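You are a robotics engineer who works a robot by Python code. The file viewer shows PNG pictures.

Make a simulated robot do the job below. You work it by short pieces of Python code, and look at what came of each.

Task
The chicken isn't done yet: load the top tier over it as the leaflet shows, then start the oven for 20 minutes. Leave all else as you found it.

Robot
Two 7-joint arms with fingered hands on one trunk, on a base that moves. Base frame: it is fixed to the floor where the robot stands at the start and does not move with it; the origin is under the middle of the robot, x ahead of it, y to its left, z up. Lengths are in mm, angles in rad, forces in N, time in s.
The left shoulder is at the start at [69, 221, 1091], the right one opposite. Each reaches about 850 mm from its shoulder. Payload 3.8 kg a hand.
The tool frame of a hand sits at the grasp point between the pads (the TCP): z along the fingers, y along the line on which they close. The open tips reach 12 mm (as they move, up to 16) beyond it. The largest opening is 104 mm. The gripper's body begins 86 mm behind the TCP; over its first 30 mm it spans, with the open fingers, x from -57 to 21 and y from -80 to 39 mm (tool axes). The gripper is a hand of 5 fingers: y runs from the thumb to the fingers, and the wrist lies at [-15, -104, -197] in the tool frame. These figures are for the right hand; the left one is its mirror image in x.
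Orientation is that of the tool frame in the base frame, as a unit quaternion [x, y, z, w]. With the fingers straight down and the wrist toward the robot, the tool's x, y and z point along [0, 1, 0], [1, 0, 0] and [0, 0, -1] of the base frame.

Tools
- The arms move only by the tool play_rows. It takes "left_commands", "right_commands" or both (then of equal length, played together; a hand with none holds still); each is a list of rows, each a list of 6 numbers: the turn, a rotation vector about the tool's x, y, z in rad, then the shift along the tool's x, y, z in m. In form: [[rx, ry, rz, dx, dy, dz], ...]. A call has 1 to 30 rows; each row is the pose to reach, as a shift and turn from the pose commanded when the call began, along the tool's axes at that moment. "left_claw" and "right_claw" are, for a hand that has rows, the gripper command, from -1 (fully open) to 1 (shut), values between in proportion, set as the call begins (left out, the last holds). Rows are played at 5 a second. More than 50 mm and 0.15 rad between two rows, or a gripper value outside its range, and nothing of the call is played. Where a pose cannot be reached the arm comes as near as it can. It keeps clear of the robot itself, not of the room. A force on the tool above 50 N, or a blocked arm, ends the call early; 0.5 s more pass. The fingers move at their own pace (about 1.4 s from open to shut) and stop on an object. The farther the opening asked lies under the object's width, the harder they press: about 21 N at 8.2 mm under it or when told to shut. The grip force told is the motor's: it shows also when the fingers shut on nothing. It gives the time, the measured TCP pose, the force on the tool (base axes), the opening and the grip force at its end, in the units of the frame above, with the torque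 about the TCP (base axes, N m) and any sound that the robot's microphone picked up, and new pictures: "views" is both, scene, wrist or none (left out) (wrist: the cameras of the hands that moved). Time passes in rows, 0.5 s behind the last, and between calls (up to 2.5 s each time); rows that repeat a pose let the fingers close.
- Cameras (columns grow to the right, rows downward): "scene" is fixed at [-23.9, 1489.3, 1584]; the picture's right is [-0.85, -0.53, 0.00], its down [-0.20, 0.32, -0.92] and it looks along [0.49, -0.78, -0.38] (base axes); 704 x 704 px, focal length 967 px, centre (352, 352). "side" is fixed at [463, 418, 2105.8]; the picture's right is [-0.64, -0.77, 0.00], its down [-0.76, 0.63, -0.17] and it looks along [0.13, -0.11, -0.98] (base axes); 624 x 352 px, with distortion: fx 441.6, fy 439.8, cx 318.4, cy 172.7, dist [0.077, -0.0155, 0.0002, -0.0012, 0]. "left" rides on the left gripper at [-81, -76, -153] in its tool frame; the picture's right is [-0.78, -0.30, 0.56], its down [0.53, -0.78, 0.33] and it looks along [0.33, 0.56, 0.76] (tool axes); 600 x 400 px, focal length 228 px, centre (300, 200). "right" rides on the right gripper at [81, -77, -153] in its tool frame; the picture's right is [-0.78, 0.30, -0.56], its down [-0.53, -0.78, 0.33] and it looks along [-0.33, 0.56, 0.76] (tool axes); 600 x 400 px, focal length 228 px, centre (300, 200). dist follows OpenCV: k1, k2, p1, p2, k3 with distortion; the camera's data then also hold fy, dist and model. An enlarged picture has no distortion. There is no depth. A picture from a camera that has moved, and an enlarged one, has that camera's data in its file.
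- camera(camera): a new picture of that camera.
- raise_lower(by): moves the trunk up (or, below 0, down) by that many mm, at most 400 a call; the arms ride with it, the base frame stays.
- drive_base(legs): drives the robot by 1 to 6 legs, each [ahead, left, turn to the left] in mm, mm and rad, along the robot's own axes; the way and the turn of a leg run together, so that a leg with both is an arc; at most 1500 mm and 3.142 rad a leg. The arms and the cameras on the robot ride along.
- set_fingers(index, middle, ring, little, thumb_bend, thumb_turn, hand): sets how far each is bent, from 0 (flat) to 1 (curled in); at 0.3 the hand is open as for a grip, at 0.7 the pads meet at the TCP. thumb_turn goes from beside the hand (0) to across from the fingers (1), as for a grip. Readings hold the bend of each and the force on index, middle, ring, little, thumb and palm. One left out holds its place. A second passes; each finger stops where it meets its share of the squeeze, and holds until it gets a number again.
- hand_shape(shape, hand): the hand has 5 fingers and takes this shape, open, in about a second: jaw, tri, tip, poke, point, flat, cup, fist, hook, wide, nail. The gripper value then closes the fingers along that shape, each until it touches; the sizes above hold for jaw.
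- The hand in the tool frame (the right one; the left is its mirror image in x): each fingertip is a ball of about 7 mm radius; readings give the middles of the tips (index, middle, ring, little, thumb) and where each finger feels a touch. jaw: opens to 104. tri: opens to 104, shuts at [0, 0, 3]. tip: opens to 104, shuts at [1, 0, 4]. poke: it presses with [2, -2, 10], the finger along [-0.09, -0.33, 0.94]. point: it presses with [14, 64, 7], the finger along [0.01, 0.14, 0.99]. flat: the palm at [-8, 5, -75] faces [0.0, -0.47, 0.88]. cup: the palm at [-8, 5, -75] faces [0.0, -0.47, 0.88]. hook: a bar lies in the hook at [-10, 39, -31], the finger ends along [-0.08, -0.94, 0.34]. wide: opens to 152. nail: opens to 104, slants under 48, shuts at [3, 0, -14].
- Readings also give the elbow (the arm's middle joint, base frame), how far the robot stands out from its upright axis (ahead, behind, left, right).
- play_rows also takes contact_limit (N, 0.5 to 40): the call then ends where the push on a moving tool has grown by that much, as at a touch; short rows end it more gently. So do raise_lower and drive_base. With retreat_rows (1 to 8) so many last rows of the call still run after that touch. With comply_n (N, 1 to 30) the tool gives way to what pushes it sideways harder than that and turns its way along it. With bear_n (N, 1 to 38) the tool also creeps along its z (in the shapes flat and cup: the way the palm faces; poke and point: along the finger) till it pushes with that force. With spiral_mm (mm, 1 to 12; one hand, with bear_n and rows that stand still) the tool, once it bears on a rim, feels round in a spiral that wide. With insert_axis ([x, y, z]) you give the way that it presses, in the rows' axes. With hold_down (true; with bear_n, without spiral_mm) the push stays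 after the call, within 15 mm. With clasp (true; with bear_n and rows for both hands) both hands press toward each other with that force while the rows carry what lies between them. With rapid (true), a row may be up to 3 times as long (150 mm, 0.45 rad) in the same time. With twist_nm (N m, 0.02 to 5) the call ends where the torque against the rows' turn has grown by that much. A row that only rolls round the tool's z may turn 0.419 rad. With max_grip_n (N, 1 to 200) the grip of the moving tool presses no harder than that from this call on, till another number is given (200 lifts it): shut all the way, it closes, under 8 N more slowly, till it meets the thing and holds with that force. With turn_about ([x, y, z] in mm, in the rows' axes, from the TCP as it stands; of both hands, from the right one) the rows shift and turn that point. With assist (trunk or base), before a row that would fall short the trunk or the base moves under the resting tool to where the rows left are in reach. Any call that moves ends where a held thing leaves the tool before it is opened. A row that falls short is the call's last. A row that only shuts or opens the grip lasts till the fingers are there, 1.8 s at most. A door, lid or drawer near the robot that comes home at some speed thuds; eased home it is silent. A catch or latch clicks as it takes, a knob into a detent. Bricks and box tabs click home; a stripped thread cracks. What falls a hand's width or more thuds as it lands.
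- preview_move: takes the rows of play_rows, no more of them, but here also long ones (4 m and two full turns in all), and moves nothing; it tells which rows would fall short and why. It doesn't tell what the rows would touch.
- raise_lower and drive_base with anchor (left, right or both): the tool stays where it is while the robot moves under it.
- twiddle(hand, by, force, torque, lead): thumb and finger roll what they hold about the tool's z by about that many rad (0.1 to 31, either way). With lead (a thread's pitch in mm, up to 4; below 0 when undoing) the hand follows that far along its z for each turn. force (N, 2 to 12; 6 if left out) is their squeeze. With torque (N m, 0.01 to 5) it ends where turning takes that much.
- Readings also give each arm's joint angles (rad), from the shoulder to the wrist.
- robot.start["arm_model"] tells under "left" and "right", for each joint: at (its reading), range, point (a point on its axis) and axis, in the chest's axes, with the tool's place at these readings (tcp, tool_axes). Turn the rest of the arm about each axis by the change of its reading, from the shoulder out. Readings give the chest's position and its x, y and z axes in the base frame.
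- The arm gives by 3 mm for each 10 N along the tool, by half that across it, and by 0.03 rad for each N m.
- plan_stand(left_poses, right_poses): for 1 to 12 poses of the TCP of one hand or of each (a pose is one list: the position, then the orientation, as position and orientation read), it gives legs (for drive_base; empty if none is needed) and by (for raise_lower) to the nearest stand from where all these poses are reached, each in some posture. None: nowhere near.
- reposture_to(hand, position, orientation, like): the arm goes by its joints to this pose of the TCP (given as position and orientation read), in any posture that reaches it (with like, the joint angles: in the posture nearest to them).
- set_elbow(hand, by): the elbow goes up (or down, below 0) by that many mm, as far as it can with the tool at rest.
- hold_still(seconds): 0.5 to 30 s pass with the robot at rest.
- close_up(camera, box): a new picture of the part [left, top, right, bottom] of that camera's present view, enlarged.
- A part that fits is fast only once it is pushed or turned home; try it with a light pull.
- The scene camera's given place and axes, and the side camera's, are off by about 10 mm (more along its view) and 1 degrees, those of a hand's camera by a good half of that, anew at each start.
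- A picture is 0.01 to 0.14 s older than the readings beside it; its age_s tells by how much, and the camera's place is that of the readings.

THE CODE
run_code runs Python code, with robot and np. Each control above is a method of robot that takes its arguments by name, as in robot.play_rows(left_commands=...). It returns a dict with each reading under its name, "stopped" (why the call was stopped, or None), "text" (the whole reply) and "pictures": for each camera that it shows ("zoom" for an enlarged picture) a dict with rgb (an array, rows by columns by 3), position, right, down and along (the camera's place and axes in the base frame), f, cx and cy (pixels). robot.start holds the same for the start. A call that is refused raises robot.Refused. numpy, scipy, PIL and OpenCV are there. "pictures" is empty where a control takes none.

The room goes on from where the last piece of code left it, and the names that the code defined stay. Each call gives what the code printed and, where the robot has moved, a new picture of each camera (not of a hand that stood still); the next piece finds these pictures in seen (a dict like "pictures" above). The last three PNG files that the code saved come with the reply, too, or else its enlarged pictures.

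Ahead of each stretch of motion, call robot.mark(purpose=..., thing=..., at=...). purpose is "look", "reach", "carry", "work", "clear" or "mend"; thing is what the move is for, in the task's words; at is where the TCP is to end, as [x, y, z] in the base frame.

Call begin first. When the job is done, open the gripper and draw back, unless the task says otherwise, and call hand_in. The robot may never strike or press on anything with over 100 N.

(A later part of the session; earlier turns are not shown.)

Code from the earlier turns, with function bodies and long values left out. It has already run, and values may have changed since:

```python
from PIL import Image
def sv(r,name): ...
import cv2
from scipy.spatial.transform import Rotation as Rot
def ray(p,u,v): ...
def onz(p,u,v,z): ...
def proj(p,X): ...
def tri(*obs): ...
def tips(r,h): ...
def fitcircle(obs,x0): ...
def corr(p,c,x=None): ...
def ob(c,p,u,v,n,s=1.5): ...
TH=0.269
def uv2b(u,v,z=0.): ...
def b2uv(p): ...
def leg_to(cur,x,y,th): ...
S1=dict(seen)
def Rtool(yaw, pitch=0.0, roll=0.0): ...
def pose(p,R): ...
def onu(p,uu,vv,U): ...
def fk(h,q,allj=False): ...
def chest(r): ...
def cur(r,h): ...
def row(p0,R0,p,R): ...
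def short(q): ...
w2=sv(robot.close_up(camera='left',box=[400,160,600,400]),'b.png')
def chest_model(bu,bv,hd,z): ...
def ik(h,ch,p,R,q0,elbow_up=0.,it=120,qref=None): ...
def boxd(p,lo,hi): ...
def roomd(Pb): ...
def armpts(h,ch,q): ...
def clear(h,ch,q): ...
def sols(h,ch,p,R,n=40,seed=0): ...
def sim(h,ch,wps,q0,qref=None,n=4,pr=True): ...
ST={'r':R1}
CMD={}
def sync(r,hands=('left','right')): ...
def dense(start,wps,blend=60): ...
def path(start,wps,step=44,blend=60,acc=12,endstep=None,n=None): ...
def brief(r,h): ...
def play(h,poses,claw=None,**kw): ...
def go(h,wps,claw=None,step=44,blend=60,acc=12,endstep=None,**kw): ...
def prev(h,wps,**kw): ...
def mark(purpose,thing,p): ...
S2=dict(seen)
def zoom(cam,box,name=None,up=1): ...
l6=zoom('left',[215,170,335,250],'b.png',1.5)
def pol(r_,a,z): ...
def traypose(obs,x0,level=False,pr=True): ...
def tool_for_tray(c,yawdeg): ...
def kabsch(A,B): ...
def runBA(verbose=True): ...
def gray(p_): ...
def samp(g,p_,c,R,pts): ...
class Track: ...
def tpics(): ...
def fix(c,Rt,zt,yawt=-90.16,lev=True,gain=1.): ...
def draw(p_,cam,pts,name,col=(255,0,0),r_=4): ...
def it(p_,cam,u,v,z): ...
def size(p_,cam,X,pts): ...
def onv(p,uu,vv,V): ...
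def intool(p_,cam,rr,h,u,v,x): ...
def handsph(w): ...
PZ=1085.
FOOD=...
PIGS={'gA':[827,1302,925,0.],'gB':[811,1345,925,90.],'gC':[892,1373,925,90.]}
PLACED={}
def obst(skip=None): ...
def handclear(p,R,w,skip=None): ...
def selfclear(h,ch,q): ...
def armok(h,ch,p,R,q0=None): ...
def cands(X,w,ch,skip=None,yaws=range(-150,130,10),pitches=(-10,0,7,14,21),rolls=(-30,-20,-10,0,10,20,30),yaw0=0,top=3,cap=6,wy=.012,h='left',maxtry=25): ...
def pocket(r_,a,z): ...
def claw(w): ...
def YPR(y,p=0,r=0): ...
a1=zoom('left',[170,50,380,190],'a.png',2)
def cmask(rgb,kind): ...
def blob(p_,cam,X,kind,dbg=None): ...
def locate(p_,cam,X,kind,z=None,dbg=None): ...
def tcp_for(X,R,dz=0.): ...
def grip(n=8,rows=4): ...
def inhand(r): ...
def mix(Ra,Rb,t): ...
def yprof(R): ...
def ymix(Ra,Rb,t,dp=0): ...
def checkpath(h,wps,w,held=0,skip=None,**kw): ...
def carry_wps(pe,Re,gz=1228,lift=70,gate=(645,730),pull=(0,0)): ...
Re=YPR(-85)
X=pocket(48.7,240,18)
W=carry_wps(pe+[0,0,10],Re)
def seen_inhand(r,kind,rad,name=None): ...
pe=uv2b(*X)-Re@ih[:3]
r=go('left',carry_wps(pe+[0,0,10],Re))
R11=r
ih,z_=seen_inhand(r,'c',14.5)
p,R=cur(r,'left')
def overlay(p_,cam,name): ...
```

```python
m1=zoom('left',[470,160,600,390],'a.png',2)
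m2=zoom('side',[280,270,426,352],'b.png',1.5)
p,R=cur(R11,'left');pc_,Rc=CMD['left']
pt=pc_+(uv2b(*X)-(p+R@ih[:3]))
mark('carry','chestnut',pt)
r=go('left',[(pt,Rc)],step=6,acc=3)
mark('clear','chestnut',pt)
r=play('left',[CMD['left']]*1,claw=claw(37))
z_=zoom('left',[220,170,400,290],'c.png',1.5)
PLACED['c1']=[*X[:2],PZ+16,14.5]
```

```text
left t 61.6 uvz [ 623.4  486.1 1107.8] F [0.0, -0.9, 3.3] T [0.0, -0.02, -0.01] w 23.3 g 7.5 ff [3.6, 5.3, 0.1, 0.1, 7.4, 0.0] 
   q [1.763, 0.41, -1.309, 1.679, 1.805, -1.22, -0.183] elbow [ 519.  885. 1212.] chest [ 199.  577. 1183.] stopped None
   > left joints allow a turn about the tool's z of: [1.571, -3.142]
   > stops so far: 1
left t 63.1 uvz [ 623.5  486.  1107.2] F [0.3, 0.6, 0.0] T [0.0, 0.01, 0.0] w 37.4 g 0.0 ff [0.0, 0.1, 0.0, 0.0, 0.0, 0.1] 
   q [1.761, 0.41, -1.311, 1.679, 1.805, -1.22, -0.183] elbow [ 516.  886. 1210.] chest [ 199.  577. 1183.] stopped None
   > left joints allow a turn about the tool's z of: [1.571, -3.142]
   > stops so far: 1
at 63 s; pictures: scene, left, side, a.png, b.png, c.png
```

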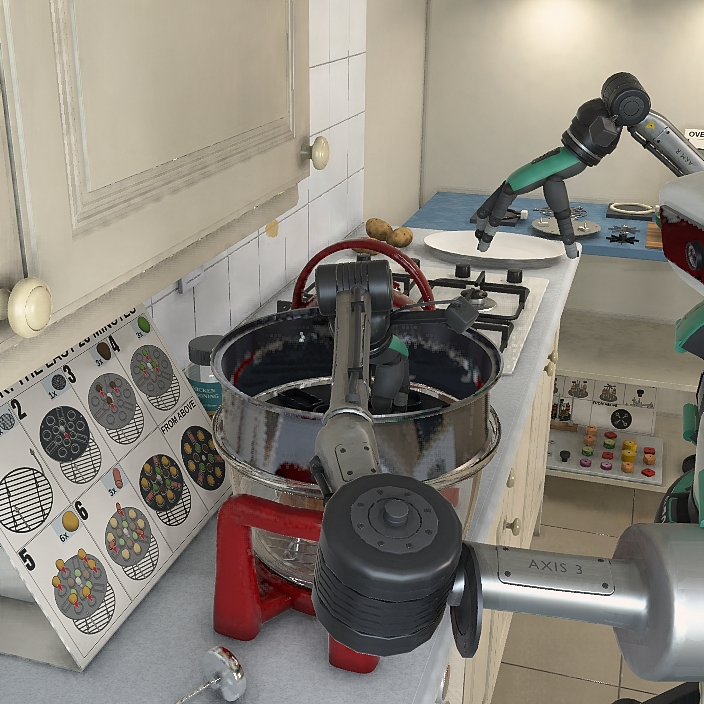

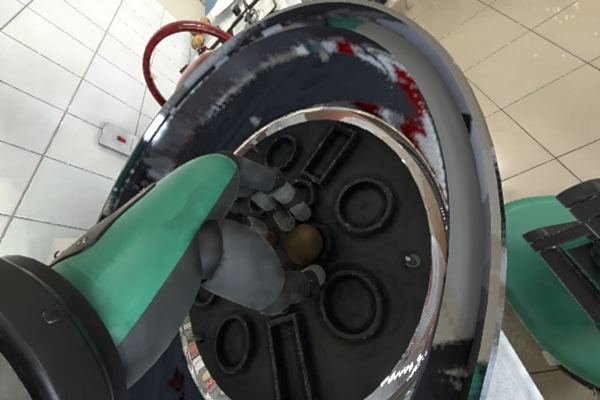

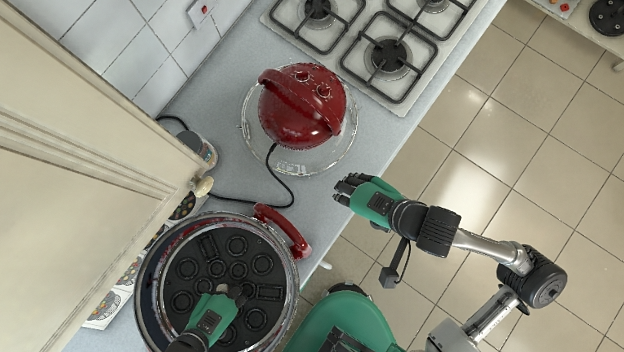

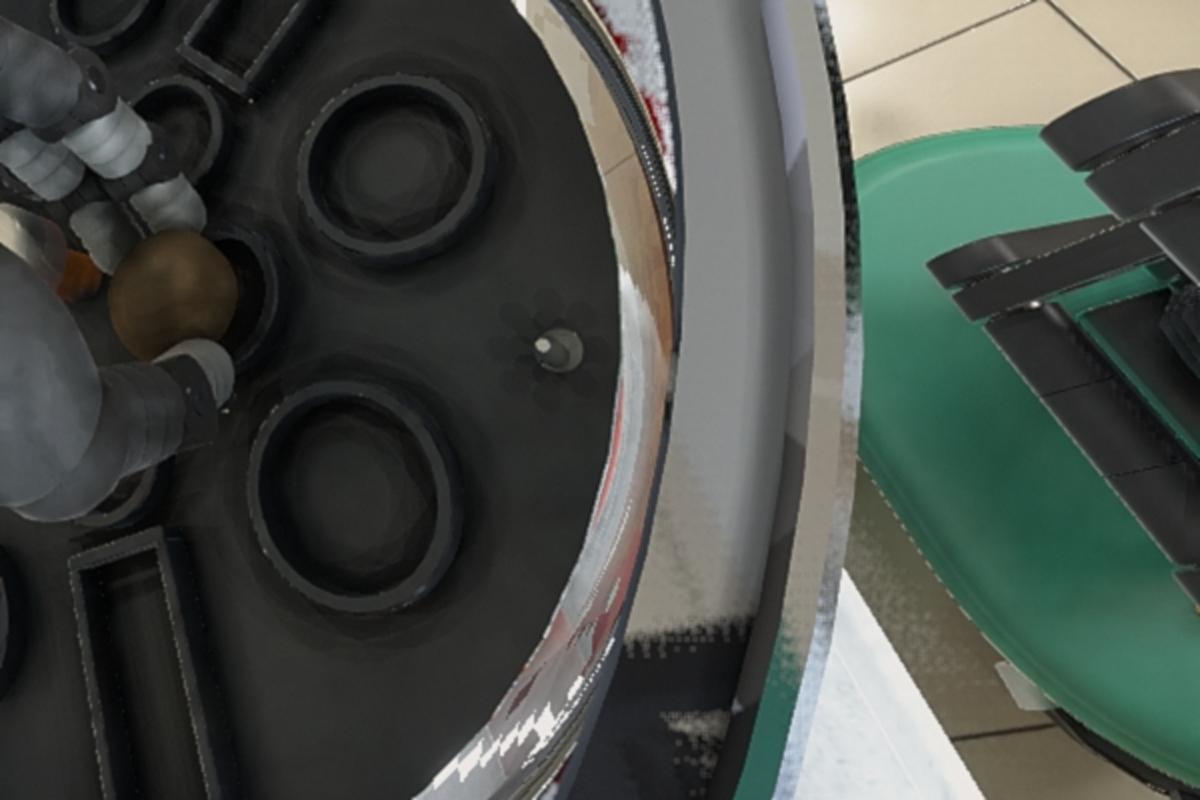

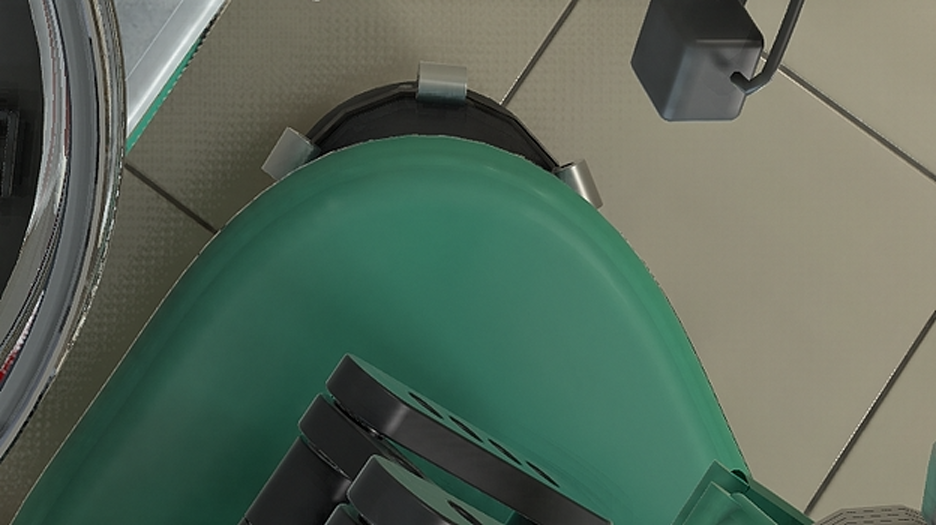

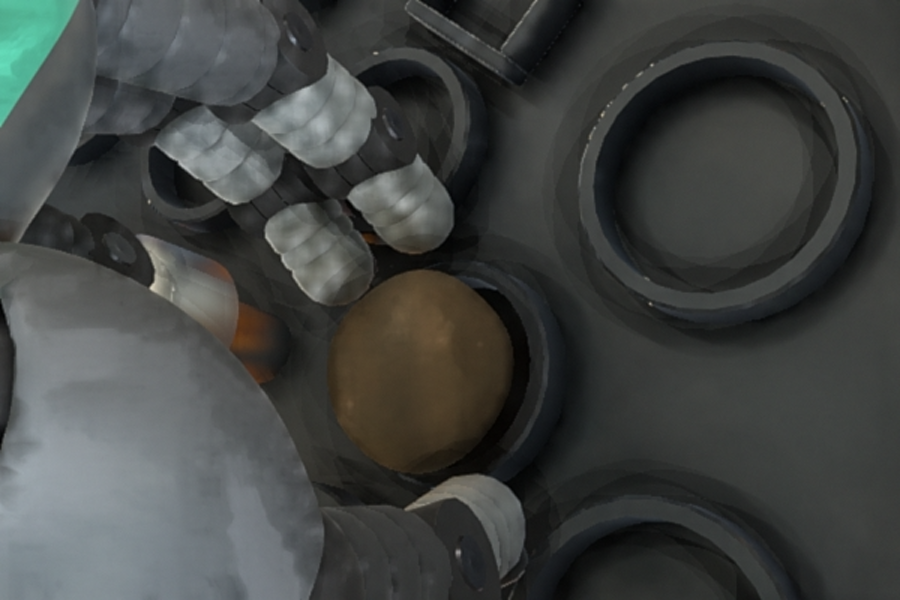

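```python
for a,b in(((927,263),(345,354)),((1041,131),(374,455))):
    X_,e=tri((corr(m1,'left'),*a),(corr(m2,'side'),*b));print(b2uv(X_),e)
M2=corr(m2,'side')
for z in(60,120,190): print(z,[b2uv(onz(M2,*uv,z))[:2].round() for uv in[(264,168),(287,129),(440,62),(215,232),(60,440),(575,160)]])
for z in(400,500,600): print('door',z,[b2uv(onz(M2,*uv,z))[:2].round() for uv in[(130,150),(222,5)]])
RT2=corr(S2['right'],'right')
print([b2uv(onz(RT2,*uv,0))[:2].round() for uv in[(160,280),(230,300),(300,322)]])
Image.fromarray(cv2.resize(S2['right']['rgb'][170:400,0:345],None,fx=3,fy=3,interpolation=cv2.INTER_CUBIC)).save('a.png')
for U in (240,270,300):
    print(U,robot.plan_stand(left_poses=[pose(uv2b(U+740,800,930),Rtool(0))])['text'])
```

```text
[346.995 451.618 484.202] [1.201 1.201]
[344.502 449.846 756.75 ] [0.682 0.682]
60 [array([414., 429.]), array([417., 398.]), array([356., 298.]), array([417., 484.]), array([423., 658.]), array([241., 298.])]
120 [array([418., 424.]), array([420., 394.]), array([361., 297.]), array([421., 478.]), array([427., 647.]), array([249., 297.])]
190 [array([423., 419.]), array([425., 390.]), array([368., 296.]), array([425., 470.]), array([431., 633.]), array([260., 296.])]
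door 400 [array([506., 440.]), array([510., 342.])]
door 500 [array([508., 430.]), array([512., 337.])]
door 600 [array([511., 420.]), array([515., 333.])]
[array([557., 183.]), array([ 602., -193.]), array([ 649., -688.])]
240 legs: [[0.0, 0.0, -0.524]]
by: -100.0
270 legs: [[0.0, 0.0, -0.524]]
by: -100.0
300 legs: [[0.0, 0.0, -1.047]]
by: -100.0
at 63 s; pictures: scene, side, a.png
```

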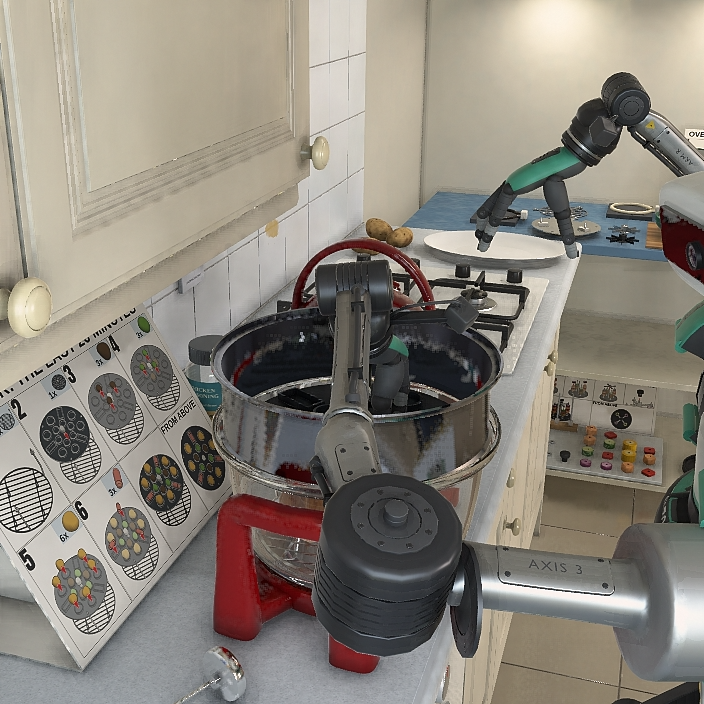

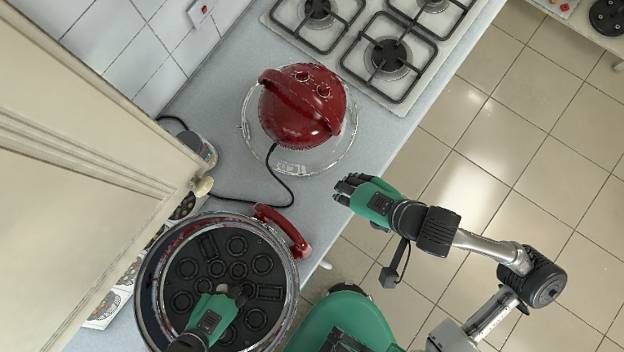

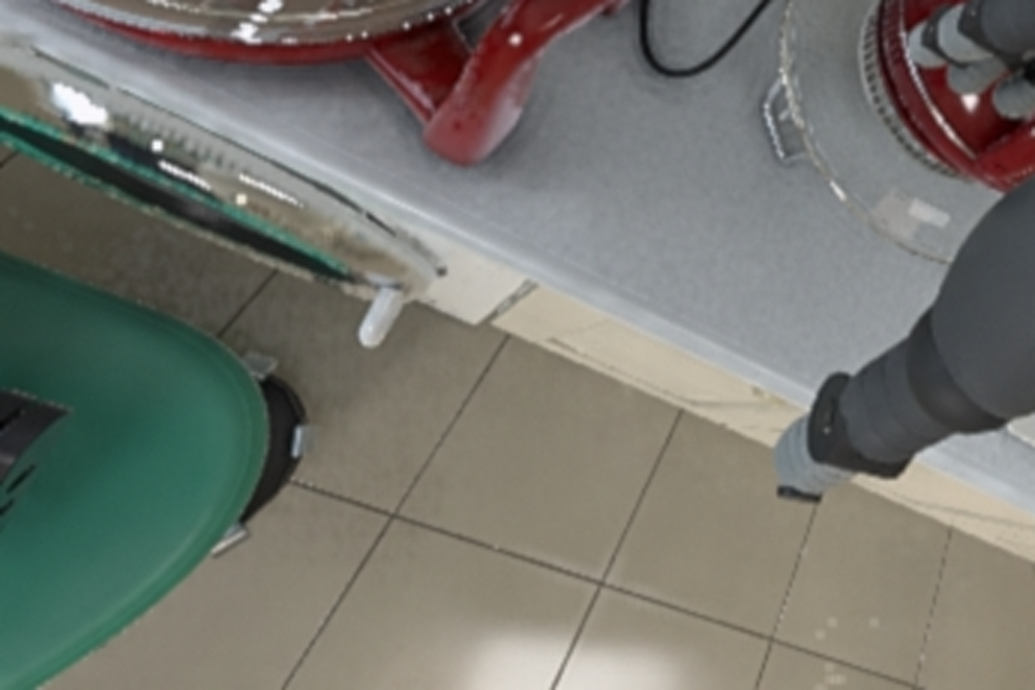

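```python
import copy,io,contextlib,time
def evalstand(ch):
    F0,P0=copy.deepcopy(FOOD),copy.deepcopy(PLACED)
    seq=[('c2',48.7,0),('c3',48.7,120),('s1',48.7,300),('s2',48.7,180),('s3',48.7,60),('p3',97.2,262),('p2',97.2,218),('p1',97.2,338),('p4',97.2,22),('p5',97.2,98),('p6',97.2,142)]
    for k,rr_,a in seq:
        X=np.array(FOOD[k]);w=2*X[3]+10
        print(k,end=' ');c=cands(X+[0,0,.5,0],w,ch,k,yaws=range(-10,111,10),pitches=(0,7,14,21),rolls=(-30,-20,-10,0,10,20),yaw0=35,top=1,cap=5)
        if not c: print('none')
        del FOOD[k];Xp=pocket(rr_,a,X[2]-914+2)
        print('   ->',a,end=' ');c=cands(Xp,w-2,ch,None,yaws=range(-130,81,10),pitches=(-10,0,10),rolls=(-10,0,10,20),yaw0=-20,top=1,cap=4,maxtry=60)
        if not c: print('none')
        PLACED[k]=[*Xp[:2],Xp[2]-2,X[3]]
    FOOD.clear();FOOD.update(F0);PLACED.clear();PLACED.update(P0)
SZ=914.
for z in(1120,1183):
    print('=====',z);t0=time.time();evalstand(chest_model(278,580,0,z));print(time.time()-t0)
```

```text
===== 1120
c2   ypr (30, 0, 0) score 4.9 {'items': 17, 'floor': 13, 'rim': 8, 'wall': 47, 'cab': 208} reach 568 [ 1.5  1.7 -1.3  1.   1.7 -1.  -0.1] (0.89, 290, array([ 337., 1094., 1123.]))
   -> 0   ypr (-20, 0, 0) score 4.0 {'items': 23, 'wall': 50, 'floor': 9, 'cab': 111} reach 455 [ 2.  -0.  -1.2  1.7  1.2 -1.8  1.3] (0.24, 51, array([ 618.,  768., 1192.]))
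c3   ypr (50, 21, 0) score 1.9 {'items': 6, 'floor': 4, 'rim': 12, 'wall': 61, 'cab': 167} reach 594 [ 1.4  1.2 -1.1  0.8  0.8 -0.7  0.7] (0.77, 269, array([ 454., 1068., 1082.]))
   -> 120   ypr (-20, 0, 0) score 4.0 {'items': 16, 'wall': 35, 'floor': 8, 'cab': 82} reach 429 [ 1.9  0.2 -1.2  1.8  1.2 -1.7  1.2] (0.26, 89, array([ 622.,  838., 1175.]))
s1   ypr (50, 0, 0) score 4.8 {'items': 6, 'floor': 12, 'rim': 6, 'wall': 310, 'cab': 145} reach 352 [ 1.4  1.4 -1.1  2.1  0.9 -1.7  1.5] (0.35, 262, array([ 408., 1086., 1098.]))
   -> 300   ypr (-110, 0, 0) score 2.9 {'items': 5, 'wall': 48, 'floor': 8, 'cab': 57} reach 472 [ 1.7  0.1 -0.9  1.6  1.8 -1.6 -0.3] (0.41, 74, array([ 631.,  793., 1112.]))
s2   ypr (50, 0, 0) score 4.8 {'items': 6, 'floor': 12, 'rim': 13, 'wall': 98, 'cab': 209} reach 491 [ 1.5  1.9 -1.3  1.5  1.3 -1.   0.6] (0.67, 284, array([ 277., 1087., 1137.]))
   -> 180 none
s3   ypr (50, 0, 0) score 4.3 {'items': 4, 'floor': 12, 'rim': 51, 'wall': 106, 'cab': 139} reach 549 [ 1.4  1.5 -1.1  1.2  1.2 -1.1  0.6] (0.9, 287, array([ 387., 1090., 1108.]))
   -> 60   ypr (0, 0, 0) score 3.8 {'items': 7, 'wall': 47, 'floor': 8, 'cab': 90} reach 478 [ 2.  -0.  -1.2  1.6  1.1 -1.9  1.5] (0.1, 83, array([ 617.,  762., 1193.]))
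p3   ypr (30, 0, 0) score 4.9 {'items': 30, 'floor': 18, 'rim': 10, 'wall': 347, 'cab': 183} reach 301 [ 1.4  1.7 -1.2  2.3  1.1 -1.3  1.2] (0.18, 242, array([ 329., 1094., 1128.]))
   -> 262   ypr (-110, 0, 0) score 2.9 {'items': 24, 'wall': 16, 'floor': 13, 'cab': 111} reach 415 [ 1.7  0.2 -0.9  1.9  1.8 -1.6 -0.2] (0.42, 20, array([ 630.,  827., 1108.]))
p2   ypr (30, 0, 0) score 4.9 {'items': 16, 'floor': 18, 'rim': 9, 'wall': 253, 'cab': 125} reach 388 [ 1.4  1.4 -1.1  2.   1.  -1.4  1.1] (0.52, 280, array([ 421., 1082., 1094.]))
   -> 218   ypr (-110, 0, 0) score 2.9 {'items': 5, 'wall': 12, 'floor': 13, 'cab': 75} reach 410 [ 1.6  0.3 -0.8  1.9  1.9 -1.7 -0.3] (0.34, 55, array([ 621.,  875., 1093.]))
p1   ypr (30, 0, 0) score 4.9 {'items': 267, 'floor': 18, 'rim': 7, 'wall': 172, 'cab': 105} reach 464 [ 1.4  1.1 -1.1  1.7  0.9 -1.4  1. ] (0.58, 258, array([ 489., 1050., 1076.]))
   -> 338   ypr (-20, 0, 0) score 4.0 {'items': 14, 'wall': 26, 'floor': 13, 'cab': 132} reach 472 [ 2.  -0.2 -1.2  1.6  1.2 -1.8  1.4] (0.22, 28, array([ 606.,  725., 1206.]))
p4   ypr (40, 0, 0) score 4.9 {'items': 5, 'floor': 18, 'rim': 45, 'wall': 94, 'cab': 179} reach 529 [ 1.4  1.7 -1.2  1.3  1.4 -1.   0.4] (0.85, 290, array([ 327., 1094., 1127.]))
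   -> 22   ypr (-10, 0, 0) score 3.9 {'items': 15, 'wall': 6, 'floor': 13, 'cab': 85} reach 516 [ 2.  -0.2 -1.2  1.4  1.1 -1.8  1.3] (0.2, 72, array([ 604.,  714., 1199.]))
p5   ypr (50, 0, 0) score 4.8 {'items': 11, 'floor': 18, 'rim': 7, 'wall': 48, 'cab': 136} reach 593 [ 1.4  1.4 -1.   0.8  1.1 -1.1  0.3] (0.78, 279, array([ 425., 1081., 1101.]))
   -> 98   ypr (-50, 0, 10) score 2.9 {'items': 15, 'wall': 4, 'floor': 12, 'cab': 34} reach 471 [ 1.9  0.2 -1.1  1.6  1.3 -1.5  0.5] (0.48, 133, array([ 624.,  834., 1166.]))
p6   ypr (40, 14, 0) score 3.5 {'items': 10, 'floor': 11, 'rim': 14, 'wall': 114, 'cab': 139} reach 587 [ 1.4  1.2 -1.   0.9  1.  -0.8  0.4] (0.84, 267, array([ 461., 1066., 1085.]))
   -> 142   ypr (-60, 0, 0) score 3.5 {'items': 7, 'wall': 4, 'floor': 13, 'cab': 40} reach 433 [ 1.8  0.4 -1.   1.8  1.5 -1.5  0.3] (0.48, 115, array([ 612.,  903., 1131.]))
14.459301948547363
===== 1183
c2   ypr (30, 0, 0) score 4.9 {'items': 17, 'floor': 13, 'rim': 8, 'wall': 47, 'cab': 208} reach 578 [ 1.2  1.6 -1.3  1.   1.8 -0.8 -0.2] (0.92, 289, array([ 341., 1094., 1177.]))
   -> 0   ypr (-20, 0, 0) score 4.0 {'items': 23, 'wall': 50, 'floor': 9, 'cab': 111} reach 441 [ 1.8  0.  -1.3  1.8  1.1 -1.7  1.3] (0.31, 92, array([ 609.,  778., 1218.]))
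c3   ypr (80, 14, -30) score 0.3 {'items': 11, 'floor': 7, 'rim': 6, 'wall': 51, 'cab': 178} reach 605 [ 1.1  1.1 -1.   0.7  0.7 -0.6  1.4] (0.63, 260, array([ 451., 1056., 1117.]))
   -> 120   ypr (-20, 0, 0) score 4.0 {'items': 16, 'wall': 35, 'floor': 8, 'cab': 82} reach 416 [ 1.7  0.3 -1.2  1.9  1.1 -1.7  1.2] (0.35, 132, array([ 608.,  848., 1202.]))
s1   ypr (50, 0, 0) score 4.8 {'items': 6, 'floor': 12, 'rim': 6, 'wall': 310, 'cab': 145} reach 372 [ 1.2  1.4 -1.2  2.1  0.8 -1.5  1.6] (0.46, 275, array([ 403., 1081., 1148.]))
   -> 300   ypr (-110, 0, 0) score 2.9 {'items': 5, 'wall': 48, 'floor': 8, 'cab': 57} reach 463 [ 1.5  0.1 -1.   1.7  1.7 -1.5 -0.4] (0.5, 122, array([ 611.,  810., 1144.]))
s2   ypr (50, 0, 0) score 4.8 {'items': 6, 'floor': 12, 'rim': 13, 'wall': 98, 'cab': 209} reach 501 [ 1.3  1.8 -1.4  1.5  1.3 -0.8  0.7] (0.75, 288, array([ 281., 1091., 1197.]))
   -> 180   ypr (10, -10, -10) score -0.4 {'items': 2, 'wall': 19, 'floor': 2, 'cab': 112} reach 394 [ 1.7  0.3 -1.2  2.   1.2 -1.9  1.8] (0.13, 105, array([ 607.,  856., 1203.]))
s3   ypr (50, 0, 0) score 4.3 {'items': 4, 'floor': 12, 'rim': 51, 'wall': 106, 'cab': 139} reach 562 [ 1.2  1.4 -1.2  1.1  1.2 -1.   0.7] (1.05, 282, array([ 389., 1085., 1158.]))
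   -> 60   ypr (0, 0, 0) score 3.8 {'items': 7, 'wall': 47, 'floor': 8, 'cab': 90} reach 467 [ 1.8 -0.  -1.3  1.6  1.  -1.8  1.5] (0.17, 122, array([ 609.,  770., 1220.]))
p3   ypr (30, 0, 0) score 4.9 {'items': 30, 'floor': 18, 'rim': 10, 'wall': 347, 'cab': 183} reach 319 [ 1.2  1.6 -1.3  2.3  0.9 -1.2  1.3] (0.25, 257, array([ 333., 1094., 1182.]))
   -> 262   ypr (-50, 0, 0) score 3.6 {'items': 7, 'wall': 5, 'floor': 13, 'cab': 175} reach 333 [ 1.7  0.3 -1.2  2.2  1.3 -1.5  1. ] (0.3, 22, array([ 605.,  863., 1207.]))
p2   ypr (30, 0, 0) score 4.9 {'items': 16, 'floor': 18, 'rim': 9, 'wall': 253, 'cab': 125} reach 406 [ 1.2  1.3 -1.2  1.9  0.9 -1.3  1.2] (0.6, 275, array([ 415., 1077., 1145.]))
   -> 218   ypr (-10, 0, 0) score 3.9 {'items': 7, 'wall': 5, 'floor': 13, 'cab': 155} reach 324 [ 1.8  0.3 -1.2  2.2  1.3 -1.9  1.6] (0.12, 23, array([ 600.,  874., 1225.]))
p1   ypr (30, 0, 0) score 4.9 {'items': 267, 'floor': 18, 'rim': 7, 'wall': 172, 'cab': 105} reach 483 [ 1.3  1.1 -1.2  1.6  0.8 -1.3  1.1] (0.72, 252, array([ 479., 1041., 1125.]))
   -> 338   ypr (-20, 0, 0) score 4.0 {'items': 14, 'wall': 26, 'floor': 13, 'cab': 132} reach 457 [ 1.8 -0.1 -1.3  1.7  1.1 -1.7  1.4] (0.27, 68, array([ 600.,  734., 1231.]))
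p4   ypr (40, 0, 0) score 4.9 {'items': 5, 'floor': 18, 'rim': 45, 'wall': 94, 'cab': 179} reach 540 [ 1.3  1.6 -1.3  1.2  1.4 -0.8  0.4] (0.93, 290, array([ 330., 1094., 1182.]))
   -> 22   ypr (-10, 0, 0) score 3.9 {'items': 15, 'wall': 6, 'floor': 13, 'cab': 85} reach 504 [ 1.8 -0.2 -1.3  1.4  1.  -1.7  1.3] (0.23, 100, array([ 598.,  723., 1228.]))
p5   ypr (40, 7, 0) score 4.2 {'items': 9, 'floor': 15, 'rim': 12, 'wall': 54, 'cab': 165} reach 588 [ 1.2  1.4 -1.1  0.9  1.4 -0.7  0.2] (0.83, 282, array([ 392., 1084., 1153.]))
   -> 98   ypr (-50, 0, 10) score 2.9 {'items': 15, 'wall': 4, 'floor': 12, 'cab': 34} reach 462 [ 1.7  0.2 -1.2  1.7  1.2 -1.4  0.5] (0.59, 158, array([ 609.,  845., 1200.]))
p6   ypr (40, 14, 0) score 3.0 {'items': 10, 'floor': 11, 'rim': 14, 'wall': 114, 'cab': 139} reach 604 [ 1.3  1.1 -1.1  0.7  1.  -0.7  0.4] (0.65, 256, array([ 472., 1047., 1131.]))
   -> 142   ypr (-60, 0, 0) score 3.5 {'items': 7, 'wall': 4, 'floor': 13, 'cab': 40} reach 422 [ 1.6  0.5 -1.1  1.8  1.4 -1.4  0.3] (0.61, 159, array([ 589.,  916., 1167.]))
12.63710641860962
at 63 s; pictures: none, as the robot has not moved
```

```python
print('tap?',it(w2,'left',72,398,915),'drain',it(S1['left'],'left',377,377,740),'sink corner',it(w2,'left',275,200,910),it(w2,'left',38,300,910))
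def leave_wps(hv,Rh,gz=1222,gate=(645,740),inward=(0,0)):
    p,R=CMD['left'];top=p+uv2b(*inward);top[2]=gz-6
    return [(p+[0,0,42],R,20),(top,ymix(R,Rh,.04),50),(uv2b(*gate,gz),ymix(R,Rh,.42,8),90),(hv,Rh)]
hv=uv2b(598,1290,1030)
W=leave_wps(hv,YPR(42));checkpath('left',W,37)
```

```text
tap? [ 336. 1388.  915.] drain [ 297. 1171.  740.] sink corner [478. 931. 910.] [ 495. 1425.  910.]
{'counter': (114, 25), 'cab': (93, 8), 'knobs': (111, 11), 'ring': (29, 5), 'items': (6, 0), 'handleL': (109, 0), 'self': (124, 7), 'armcab': (88, 9), 'ik': (0, 25)}
26 rows: every row is in reach
at 63 s; pictures: scene, side
```

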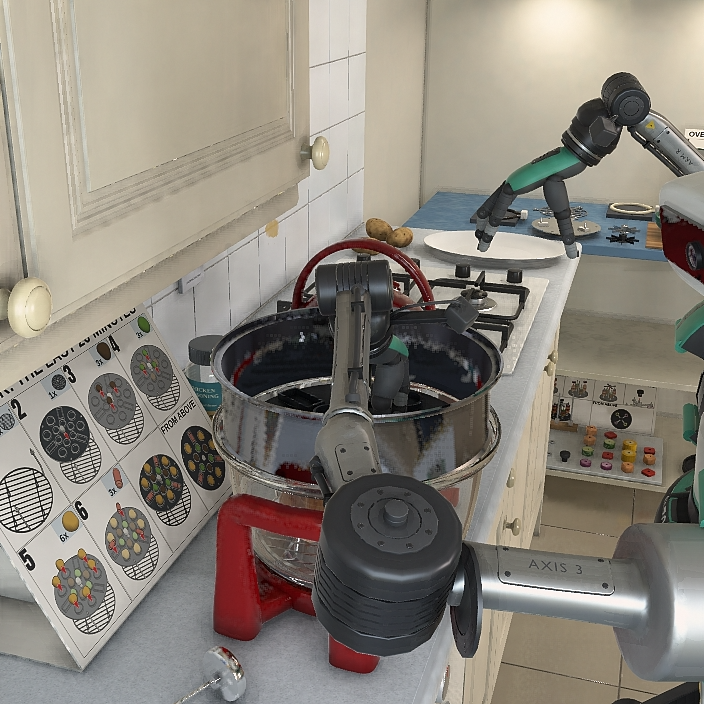

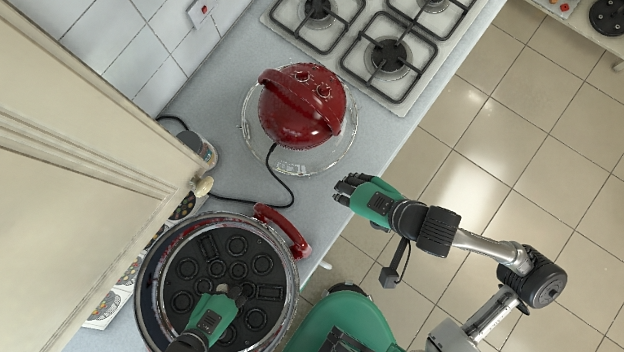

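```python
hv=uv2b(598,1140,1085)
W=leave_wps(hv,YPR(35))
mark('reach','chestnut',uv2b(678,1345,1005))
r=go('left',W)
g=uv2b(277,580)
r=robot.drive_base(legs=[leg_to(r['robot x, y, heading'],g[0],g[1],TH)]);sync(r);brief(r,'left');print(b2uv(r['robot x, y, heading']))
if not r['stopped']:
    r=robot.raise_lower(by=-25);sync(r);brief(r,'left');brief(r,'right')
    W=[(uv2b(676,1343,1005),YPR(38))];checkpath('left',W,40)
```

```text
left t 68.6 uvz [ 600.5 1138.9 1085.4] F [0.1, 0.0, 0.8] T [0.0, -0.02, -0.03] w 37.4 g 0.0 ff [0.0, 0.0, 0.1, 0.0, 0.0, 0.0] 
   q [1.733, 1.84, -1.3, 1.895, 1.264, -1.367, 0.661] elbow [ 192. 1089. 1182.] chest [ 201.  576. 1182.] stopped None
   > left joints allow a turn about the tool's z of: [2.094, -1.047]
   > stops so far: 1
left t 73.1 uvz [ 609.6 1140.  1085.2] F [0.3, 0.0, -0.4] T [-0.01, -0.01, 0.01] w 37.4 g 0.1 ff [0.0, 0.0, 0.1, 0.1, 0.0, 0.0] 
   q [1.733, 1.838, -1.3, 1.895, 1.264, -1.367, 0.661] elbow [ 204. 1088. 1183.] chest [ 210.  577. 1181.] stopped stopped in leg 1: the robot was blocked (base on something outside, ahead, 0.26 m up); the commanded pose is now the measured one
   > stops so far: 2
   > stopped in leg 1: the robot was blocked (base on something outside, ahead, 0.26 m up); the commanded pose is now the measured one
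[203.033 578.443   0.269]
at 73 s; pictures: scene, right, left, side
```

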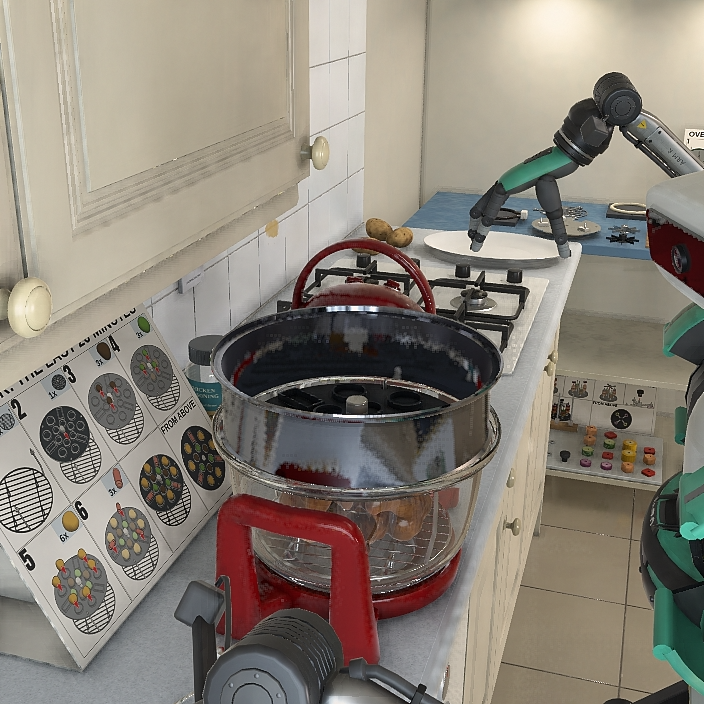

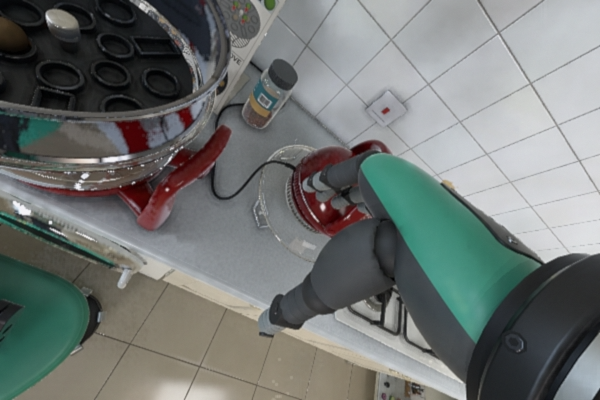

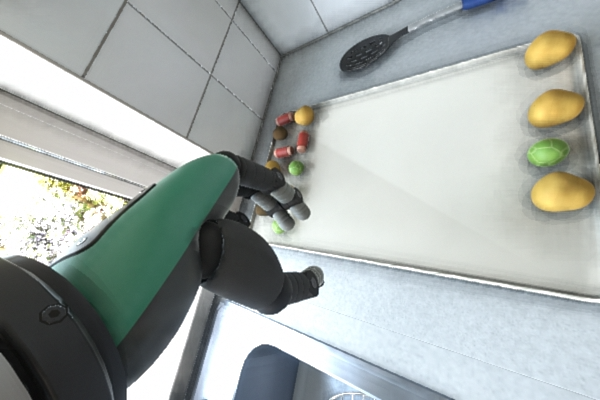

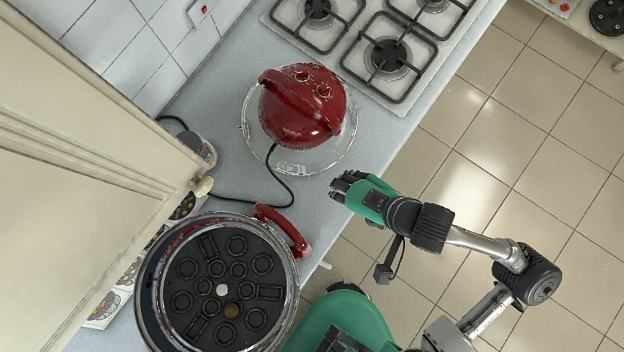

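```python
R12=r
f1=zoom('left',[235,98,365,185],'a.png',2)
wm=zoom('right',[0,170,200,400],'b.png',1.5)
print(r['text'][-900:])
```

```text
ntation: [0.604, 0.797, 0.0, -0.001]
right_ft_force: [1.0, 0.5, 0.1]
right_wrist_torque: [0.01, 0.0, -0.02]
right_grip_width: 103.8
right_gripper_force: 0.1
right_shape: jaw
right_bend: [0.3, 0.3, 0.3, 0.3, 0.3, 0.97]
right_finger forces: [0.0, 0.1, 0.1, 0.1, 0.1, 0.0]
right_fingertips: [[5.9, 58.1, 2.9], [-11.8, 59.1, 4.1], [-27.5, 59.0, -0.4], [-43.4, 56.4, -19.2], [-0.4, -58.5, 2.2]]
right_joint angles: [1.44, 1.843, -0.501, 2.033, -1.285, 1.651, -2.827]
right_elbow: [164.5, 118.0, 1217.8]
trunk travel left (down, up): [-253.0, 204.0]
robot x, y, heading: [42.0, 611.6, 0.269]
stands out: [451.0, 370.0, 630.0, 575.0]
chest position: [49.1, 612.2, 1180.8]
chest axes: [[0.9596, 0.2585, -0.1109], [-0.2601, 0.9656, 0.0], [0.1071, 0.0289, 0.9938]]
stops so far: 2
stopped in leg 1: the robot was blocked (base on something outside, ahead, 0.26 m up); the commanded pose is now the measured one
at 73 s; pictures: a.png, b.png
```

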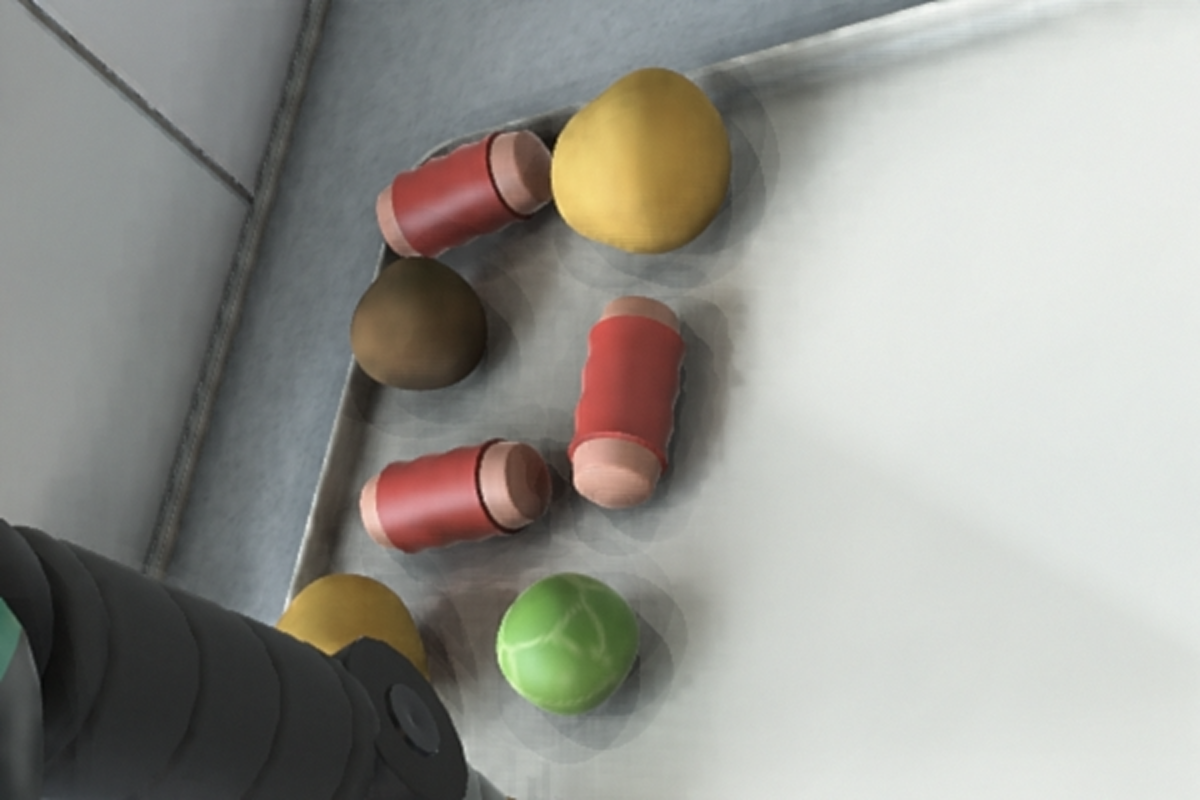

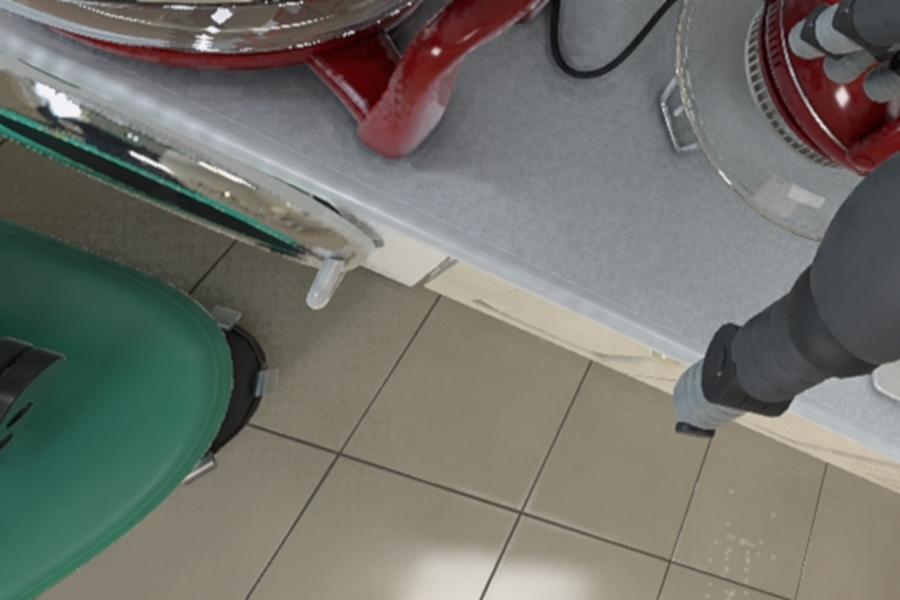

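```python
for nm,o in dict(An=[(f1,613,482),(a1,433,330),(l6,424,422)],Af=[(f1,640,318),(a1,478,237),(l6,432,278)],Bn=[(f1,527,484),(a1,398,322),(l6,352,422)],Cf=[(f1,395,215),(a1,412,133),(l6,232,172)]).items():
    X_,e=tri(*[(corr(p_,'left'),u,v) for p_,u,v in o]);print(nm,b2uv(X_).round(1),e.round(1))
for z in(925,928):
  print(z,[it(f1,'left',*uv,z)[:2] for uv in[(613,482),(640,318),(527,484),(378,510),(535,168),(395,215)]])
print('rim',[it(f1,'left',*uv,926)[:2] for uv in[(440,145),(700,68),(930,2),(380,262),(290,595)]])
for k in('c3','s3','p6'):
    b1=blob(f1,'left',FOOD[k],k[0]);b2=blob(a1,'left',FOOD[k],k[0]);A=np.zeros((3,3));bb=np.zeros(3)
    for b in(b1,b2): M=np.eye(3)-np.outer(b[1],b[1]);A+=M;bb+=M@b[0]
    print(k,b2uv(np.linalg.solve(A,bb)),locate(f1,'left',FOOD[k],k[0]))
print('dia',size(f1,'left',uv2b(826,1298,927),[(578,400),(678,400)]))
```

```text
An [ 808.2 1300.8  923.3] [0.6 1.5 0.9]
Af [ 846.3 1301.2  926. ] [0.5 0.5 0.9]
Bn [ 809.5 1324.   924.9] [0.2 0.8 0.7]
Cf [ 890.8 1384.5  928. ] [0.9 0.9 1.3]
925 [array([ 806., 1299.]), array([ 848., 1302.]), array([ 809., 1324.]), array([ 808., 1368.]), array([ 898., 1345.]), array([ 895., 1389.])]
928 [array([ 804., 1297.]), array([ 845., 1300.]), array([ 807., 1321.]), array([ 806., 1365.]), array([ 895., 1342.]), array([ 892., 1386.])]
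rim [array([ 912., 1378.]), array([ 913., 1300.]), array([ 913., 1242.]), array([ 880., 1389.]), array([ 788., 1389.])]
c3 [ 855.008 1365.117  930.076] [ 852.939 1362.619  932.3     15.521    1.199]
s3 [ 767.465 1300.383  927.395] [ 764.659 1296.711  931.3     14.399    0.377]
p6 [ 883.751 1306.261  932.136] [ 879.048 1301.887  937.      19.545    1.373]
dia [11.6, 10.2]
at 73 s; pictures: none, as the robot has not moved
```

```python
PIGS.update({'gA':[826.5,1300.5,925,0.],'gB':[808.5,1345,925,90.],'gC':[895,1366,926,90.]})
FOOD.update({'c3':[853.5,1362.6,932.3,14.7],'s3':[765,1296.7,931.3,14.2],'p6':[879,1301.9,937,19]})
qq=np.array([0,0,0,0.04,0,0,0]);_,_,pts,_=fk('left',qq,True);print('max',np.linalg.norm(pts[5]-pts[1]))
for e4 in(.3,.4,.5,.6): qq[3]=e4;_,_,pts,_=fk('left',qq,True);print(e4,np.linalg.norm(pts[5]-pts[1]))
import inspect
def cands(X,w,ch,skip=None,yaws=range(-150,130,10),pitches=(-10,0,7,14,21),rolls=(-30,-20,-10,0,10,20,30),yaw0=0,top=3,cap=6,wy=.012,h='left',maxtry=25,rmax=619,mj=.08):
    C=[];sh=ch[0]+ch[1]@np.array([39.7,221,0])
    for y in yaws:
        for pi_ in pitches:
            for ro in rolls:
                R=Rtool(*np.radians([y,pi_,ro]));p=uv2b(*X[:3])-R@np.array([0,0,3.5])
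                reach=np.linalg.norm(p+R@np.array([15,-104,-197])-sh)
                if reach>rmax: continue
                d=handclear(p,R,w,skip);C.append((min(min(d.values()),cap)-abs(pi_)*.1-abs(ro)*.07-abs(y-yaw0)*wy-max(0,reach-603)*.06,y,pi_,ro,p,R,d,reach))
    C.sort(key=lambda c:-c[0]);out=[]
    for c in C[:maxtry]:
        a=armok(h,ch,c[4],c[5])
        if a and a[1]>mj and a[2]>15:
            print('  ypr',c[1:4],'score %.1f'%c[0],{k:round(float(v)) for k,v in c[6].items()},'reach',int(c[7]),a[0].round(1),a[1:]);out.append(c)
            if len(out)>=top: break
    return out
evalstand(chest_model(203,578.4,np.radians(-21),1115))
print(robot.plan_stand(left_poses=[pose(tcp_for(FOOD['c3'],YPR(50,23)),YPR(50,23))])['text'])
print(robot.plan_stand(left_poses=[pose(tcp_for(FOOD['p6'],YPR(45,14)),YPR(45,14))])['text'])
```

```text
max 621.1114721995665
0.3 621.9558350606053
0.4 619.4900235393346
0.5 615.4810430944713
0.6 609.9390171990983
c2   ypr (30, 0, 0) score 4.9 {'items': 17, 'floor': 13, 'rim': 8, 'wall': 47, 'cab': 208} reach 602 [ 1.9  1.9 -1.5  0.7  1.6 -1.1 -0.4] (0.67, 284, array([ 383., 1053., 1104.]))
   -> 0   ypr (-20, 0, 0) score 4.0 {'items': 23, 'wall': 50, 'floor': 9, 'cab': 111} reach 429 [ 1.9  0.4 -1.1  1.8  1.2 -1.9  1.3] (0.13, 129, array([ 628.,  752., 1160.]))
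c3   ypr (90, 14, -30) score 0.4 {'items': 11, 'floor': 7, 'rim': 5, 'wall': 54, 'cab': 178} reach 610 [ 1.3  1.5 -1.2  0.6  0.9 -0.7  1.5] (0.56, 288, array([ 481., 1020., 1097.]))
   -> 120   ypr (-20, 0, 0) score 4.0 {'items': 16, 'wall': 35, 'floor': 8, 'cab': 82} reach 408 [ 1.8  0.7 -1.1  1.9  1.2 -1.8  1.1] (0.16, 146, array([ 625.,  822., 1143.]))
s1   ypr (50, 0, 0) score 4.8 {'items': 6, 'floor': 12, 'rim': 6, 'wall': 310, 'cab': 145} reach 364 [ 1.5  1.9 -1.3  2.1  1.  -1.5  1.5] (0.42, 284, array([ 385., 1051., 1136.]))
   -> 300   ypr (-110, 0, 0) score 2.9 {'items': 5, 'wall': 48, 'floor': 8, 'cab': 57} reach 452 [ 1.6  0.5 -0.8  1.7  1.8 -1.7 -0.3] (0.35, 135, array([ 632.,  779., 1094.]))
s2   ypr (50, 0, 0) score 4.8 {'items': 6, 'floor': 12, 'rim': 13, 'wall': 98, 'cab': 209} reach 524 [ 1.7  2.2 -1.5  1.3  1.3 -1.   0.5] (0.38, 258, array([ 296., 1053., 1119.]))
   -> 180 none
s3   ypr (40, 0, 0) score 4.9 {'items': 5, 'floor': 12, 'rim': 52, 'wall': 103, 'cab': 145} reach 585 [ 1.5  1.8 -1.4  0.9  1.5 -1.   0.2] (0.76, 288, array([ 409., 1048., 1122.]))
   -> 60   ypr (-60, 0, 0) score 3.5 {'items': 7, 'wall': 37, 'floor': 8, 'cab': 58} reach 446 [ 1.8  0.6 -1.   1.7  1.4 -1.6  0.4] (0.45, 184, array([ 629.,  808., 1125.]))
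p3   ypr (30, 0, 0) score 4.9 {'items': 30, 'floor': 18, 'rim': 10, 'wall': 347, 'cab': 183} reach 317 [ 1.6  2.2 -1.3  2.3  1.1 -1.2  1.1] (0.24, 262, array([ 308., 1053., 1140.]))
   -> 262   ypr (-50, 0, 0) score 3.6 {'items': 7, 'wall': 5, 'floor': 13, 'cab': 175} reach 333 [ 1.9  0.7 -1.   2.2  1.5 -1.7  1. ] (0.28, 44, array([ 622.,  829., 1149.]))
p2   ypr (30, 0, 0) score 4.9 {'items': 16, 'floor': 18, 'rim': 9, 'wall': 253, 'cab': 125} reach 400 [ 1.5  1.8 -1.2  1.9  1.1 -1.3  1.1] (0.57, 286, array([ 401., 1049., 1132.]))
   -> 218   ypr (-110, 0, 0) score 2.9 {'items': 5, 'wall': 12, 'floor': 13, 'cab': 75} reach 397 [ 1.5  0.8 -0.6  2.   1.9 -1.7 -0.3] (0.28, 111, array([ 614.,  861., 1079.]))
p1   ypr (30, 0, 0) score 4.9 {'items': 270, 'floor': 18, 'rim': 7, 'wall': 172, 'cab': 105} reach 474 [ 1.4  1.6 -1.1  1.6  1.  -1.3  1. ] (0.73, 289, array([ 474., 1024., 1109.]))
   -> 338   ypr (-20, 0, 0) score 4.0 {'items': 14, 'wall': 26, 'floor': 13, 'cab': 132} reach 444 [ 2.   0.3 -1.2  1.7  1.2 -1.9  1.3] (0.1, 115, array([ 620.,  709., 1175.]))
p4   ypr (40, 0, 0) score 4.9 {'items': 5, 'floor': 18, 'rim': 45, 'wall': 94, 'cab': 179} reach 561 [ 1.7  2.  -1.5  1.1  1.5 -1.   0.2] (0.57, 277, array([ 352., 1056., 1118.]))
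   -> 22   ypr (-10, 0, 0) score 3.9 {'items': 15, 'wall': 6, 'floor': 13, 'cab': 85} reach 488 [ 1.9  0.2 -1.2  1.5  1.1 -1.9  1.3] (0.11, 145, array([ 619.,  702., 1172.]))
p5   ypr (50, 7, 0) score 4.1 {'items': 11, 'floor': 15, 'rim': 11, 'wall': 56, 'cab': 157} reach 599 [ 1.5  1.8 -1.4  0.7  1.4 -0.8  0.3] (0.71, 289, array([ 423., 1044., 1120.]))
   -> 98   ypr (-50, 0, 10) score 2.9 {'items': 15, 'wall': 4, 'floor': 12, 'cab': 34} reach 453 [ 1.8  0.6 -1.1  1.7  1.2 -1.6  0.4] (0.39, 198, array([ 626.,  819., 1139.]))
p6   ypr (40, 21, 0) score 2.8 {'items': 6, 'floor': 7, 'rim': 18, 'wall': 118, 'cab': 161} reach 596 [ 1.3  1.6 -1.3  0.8  1.3 -0.5  0.5] (0.74, 290, array([ 461., 1030., 1109.]))
   -> 142   ypr (-60, 0, 0) score 3.5 {'items': 7, 'wall': 4, 'floor': 13, 'cab': 40} reach 421 [ 1.7  0.9 -0.9  1.9  1.5 -1.6  0.3] (0.42, 167, array([ 605.,  886., 1112.]))
legs: None
by: None
legs: None
by: None
at 73 s; pictures: scene, side
```

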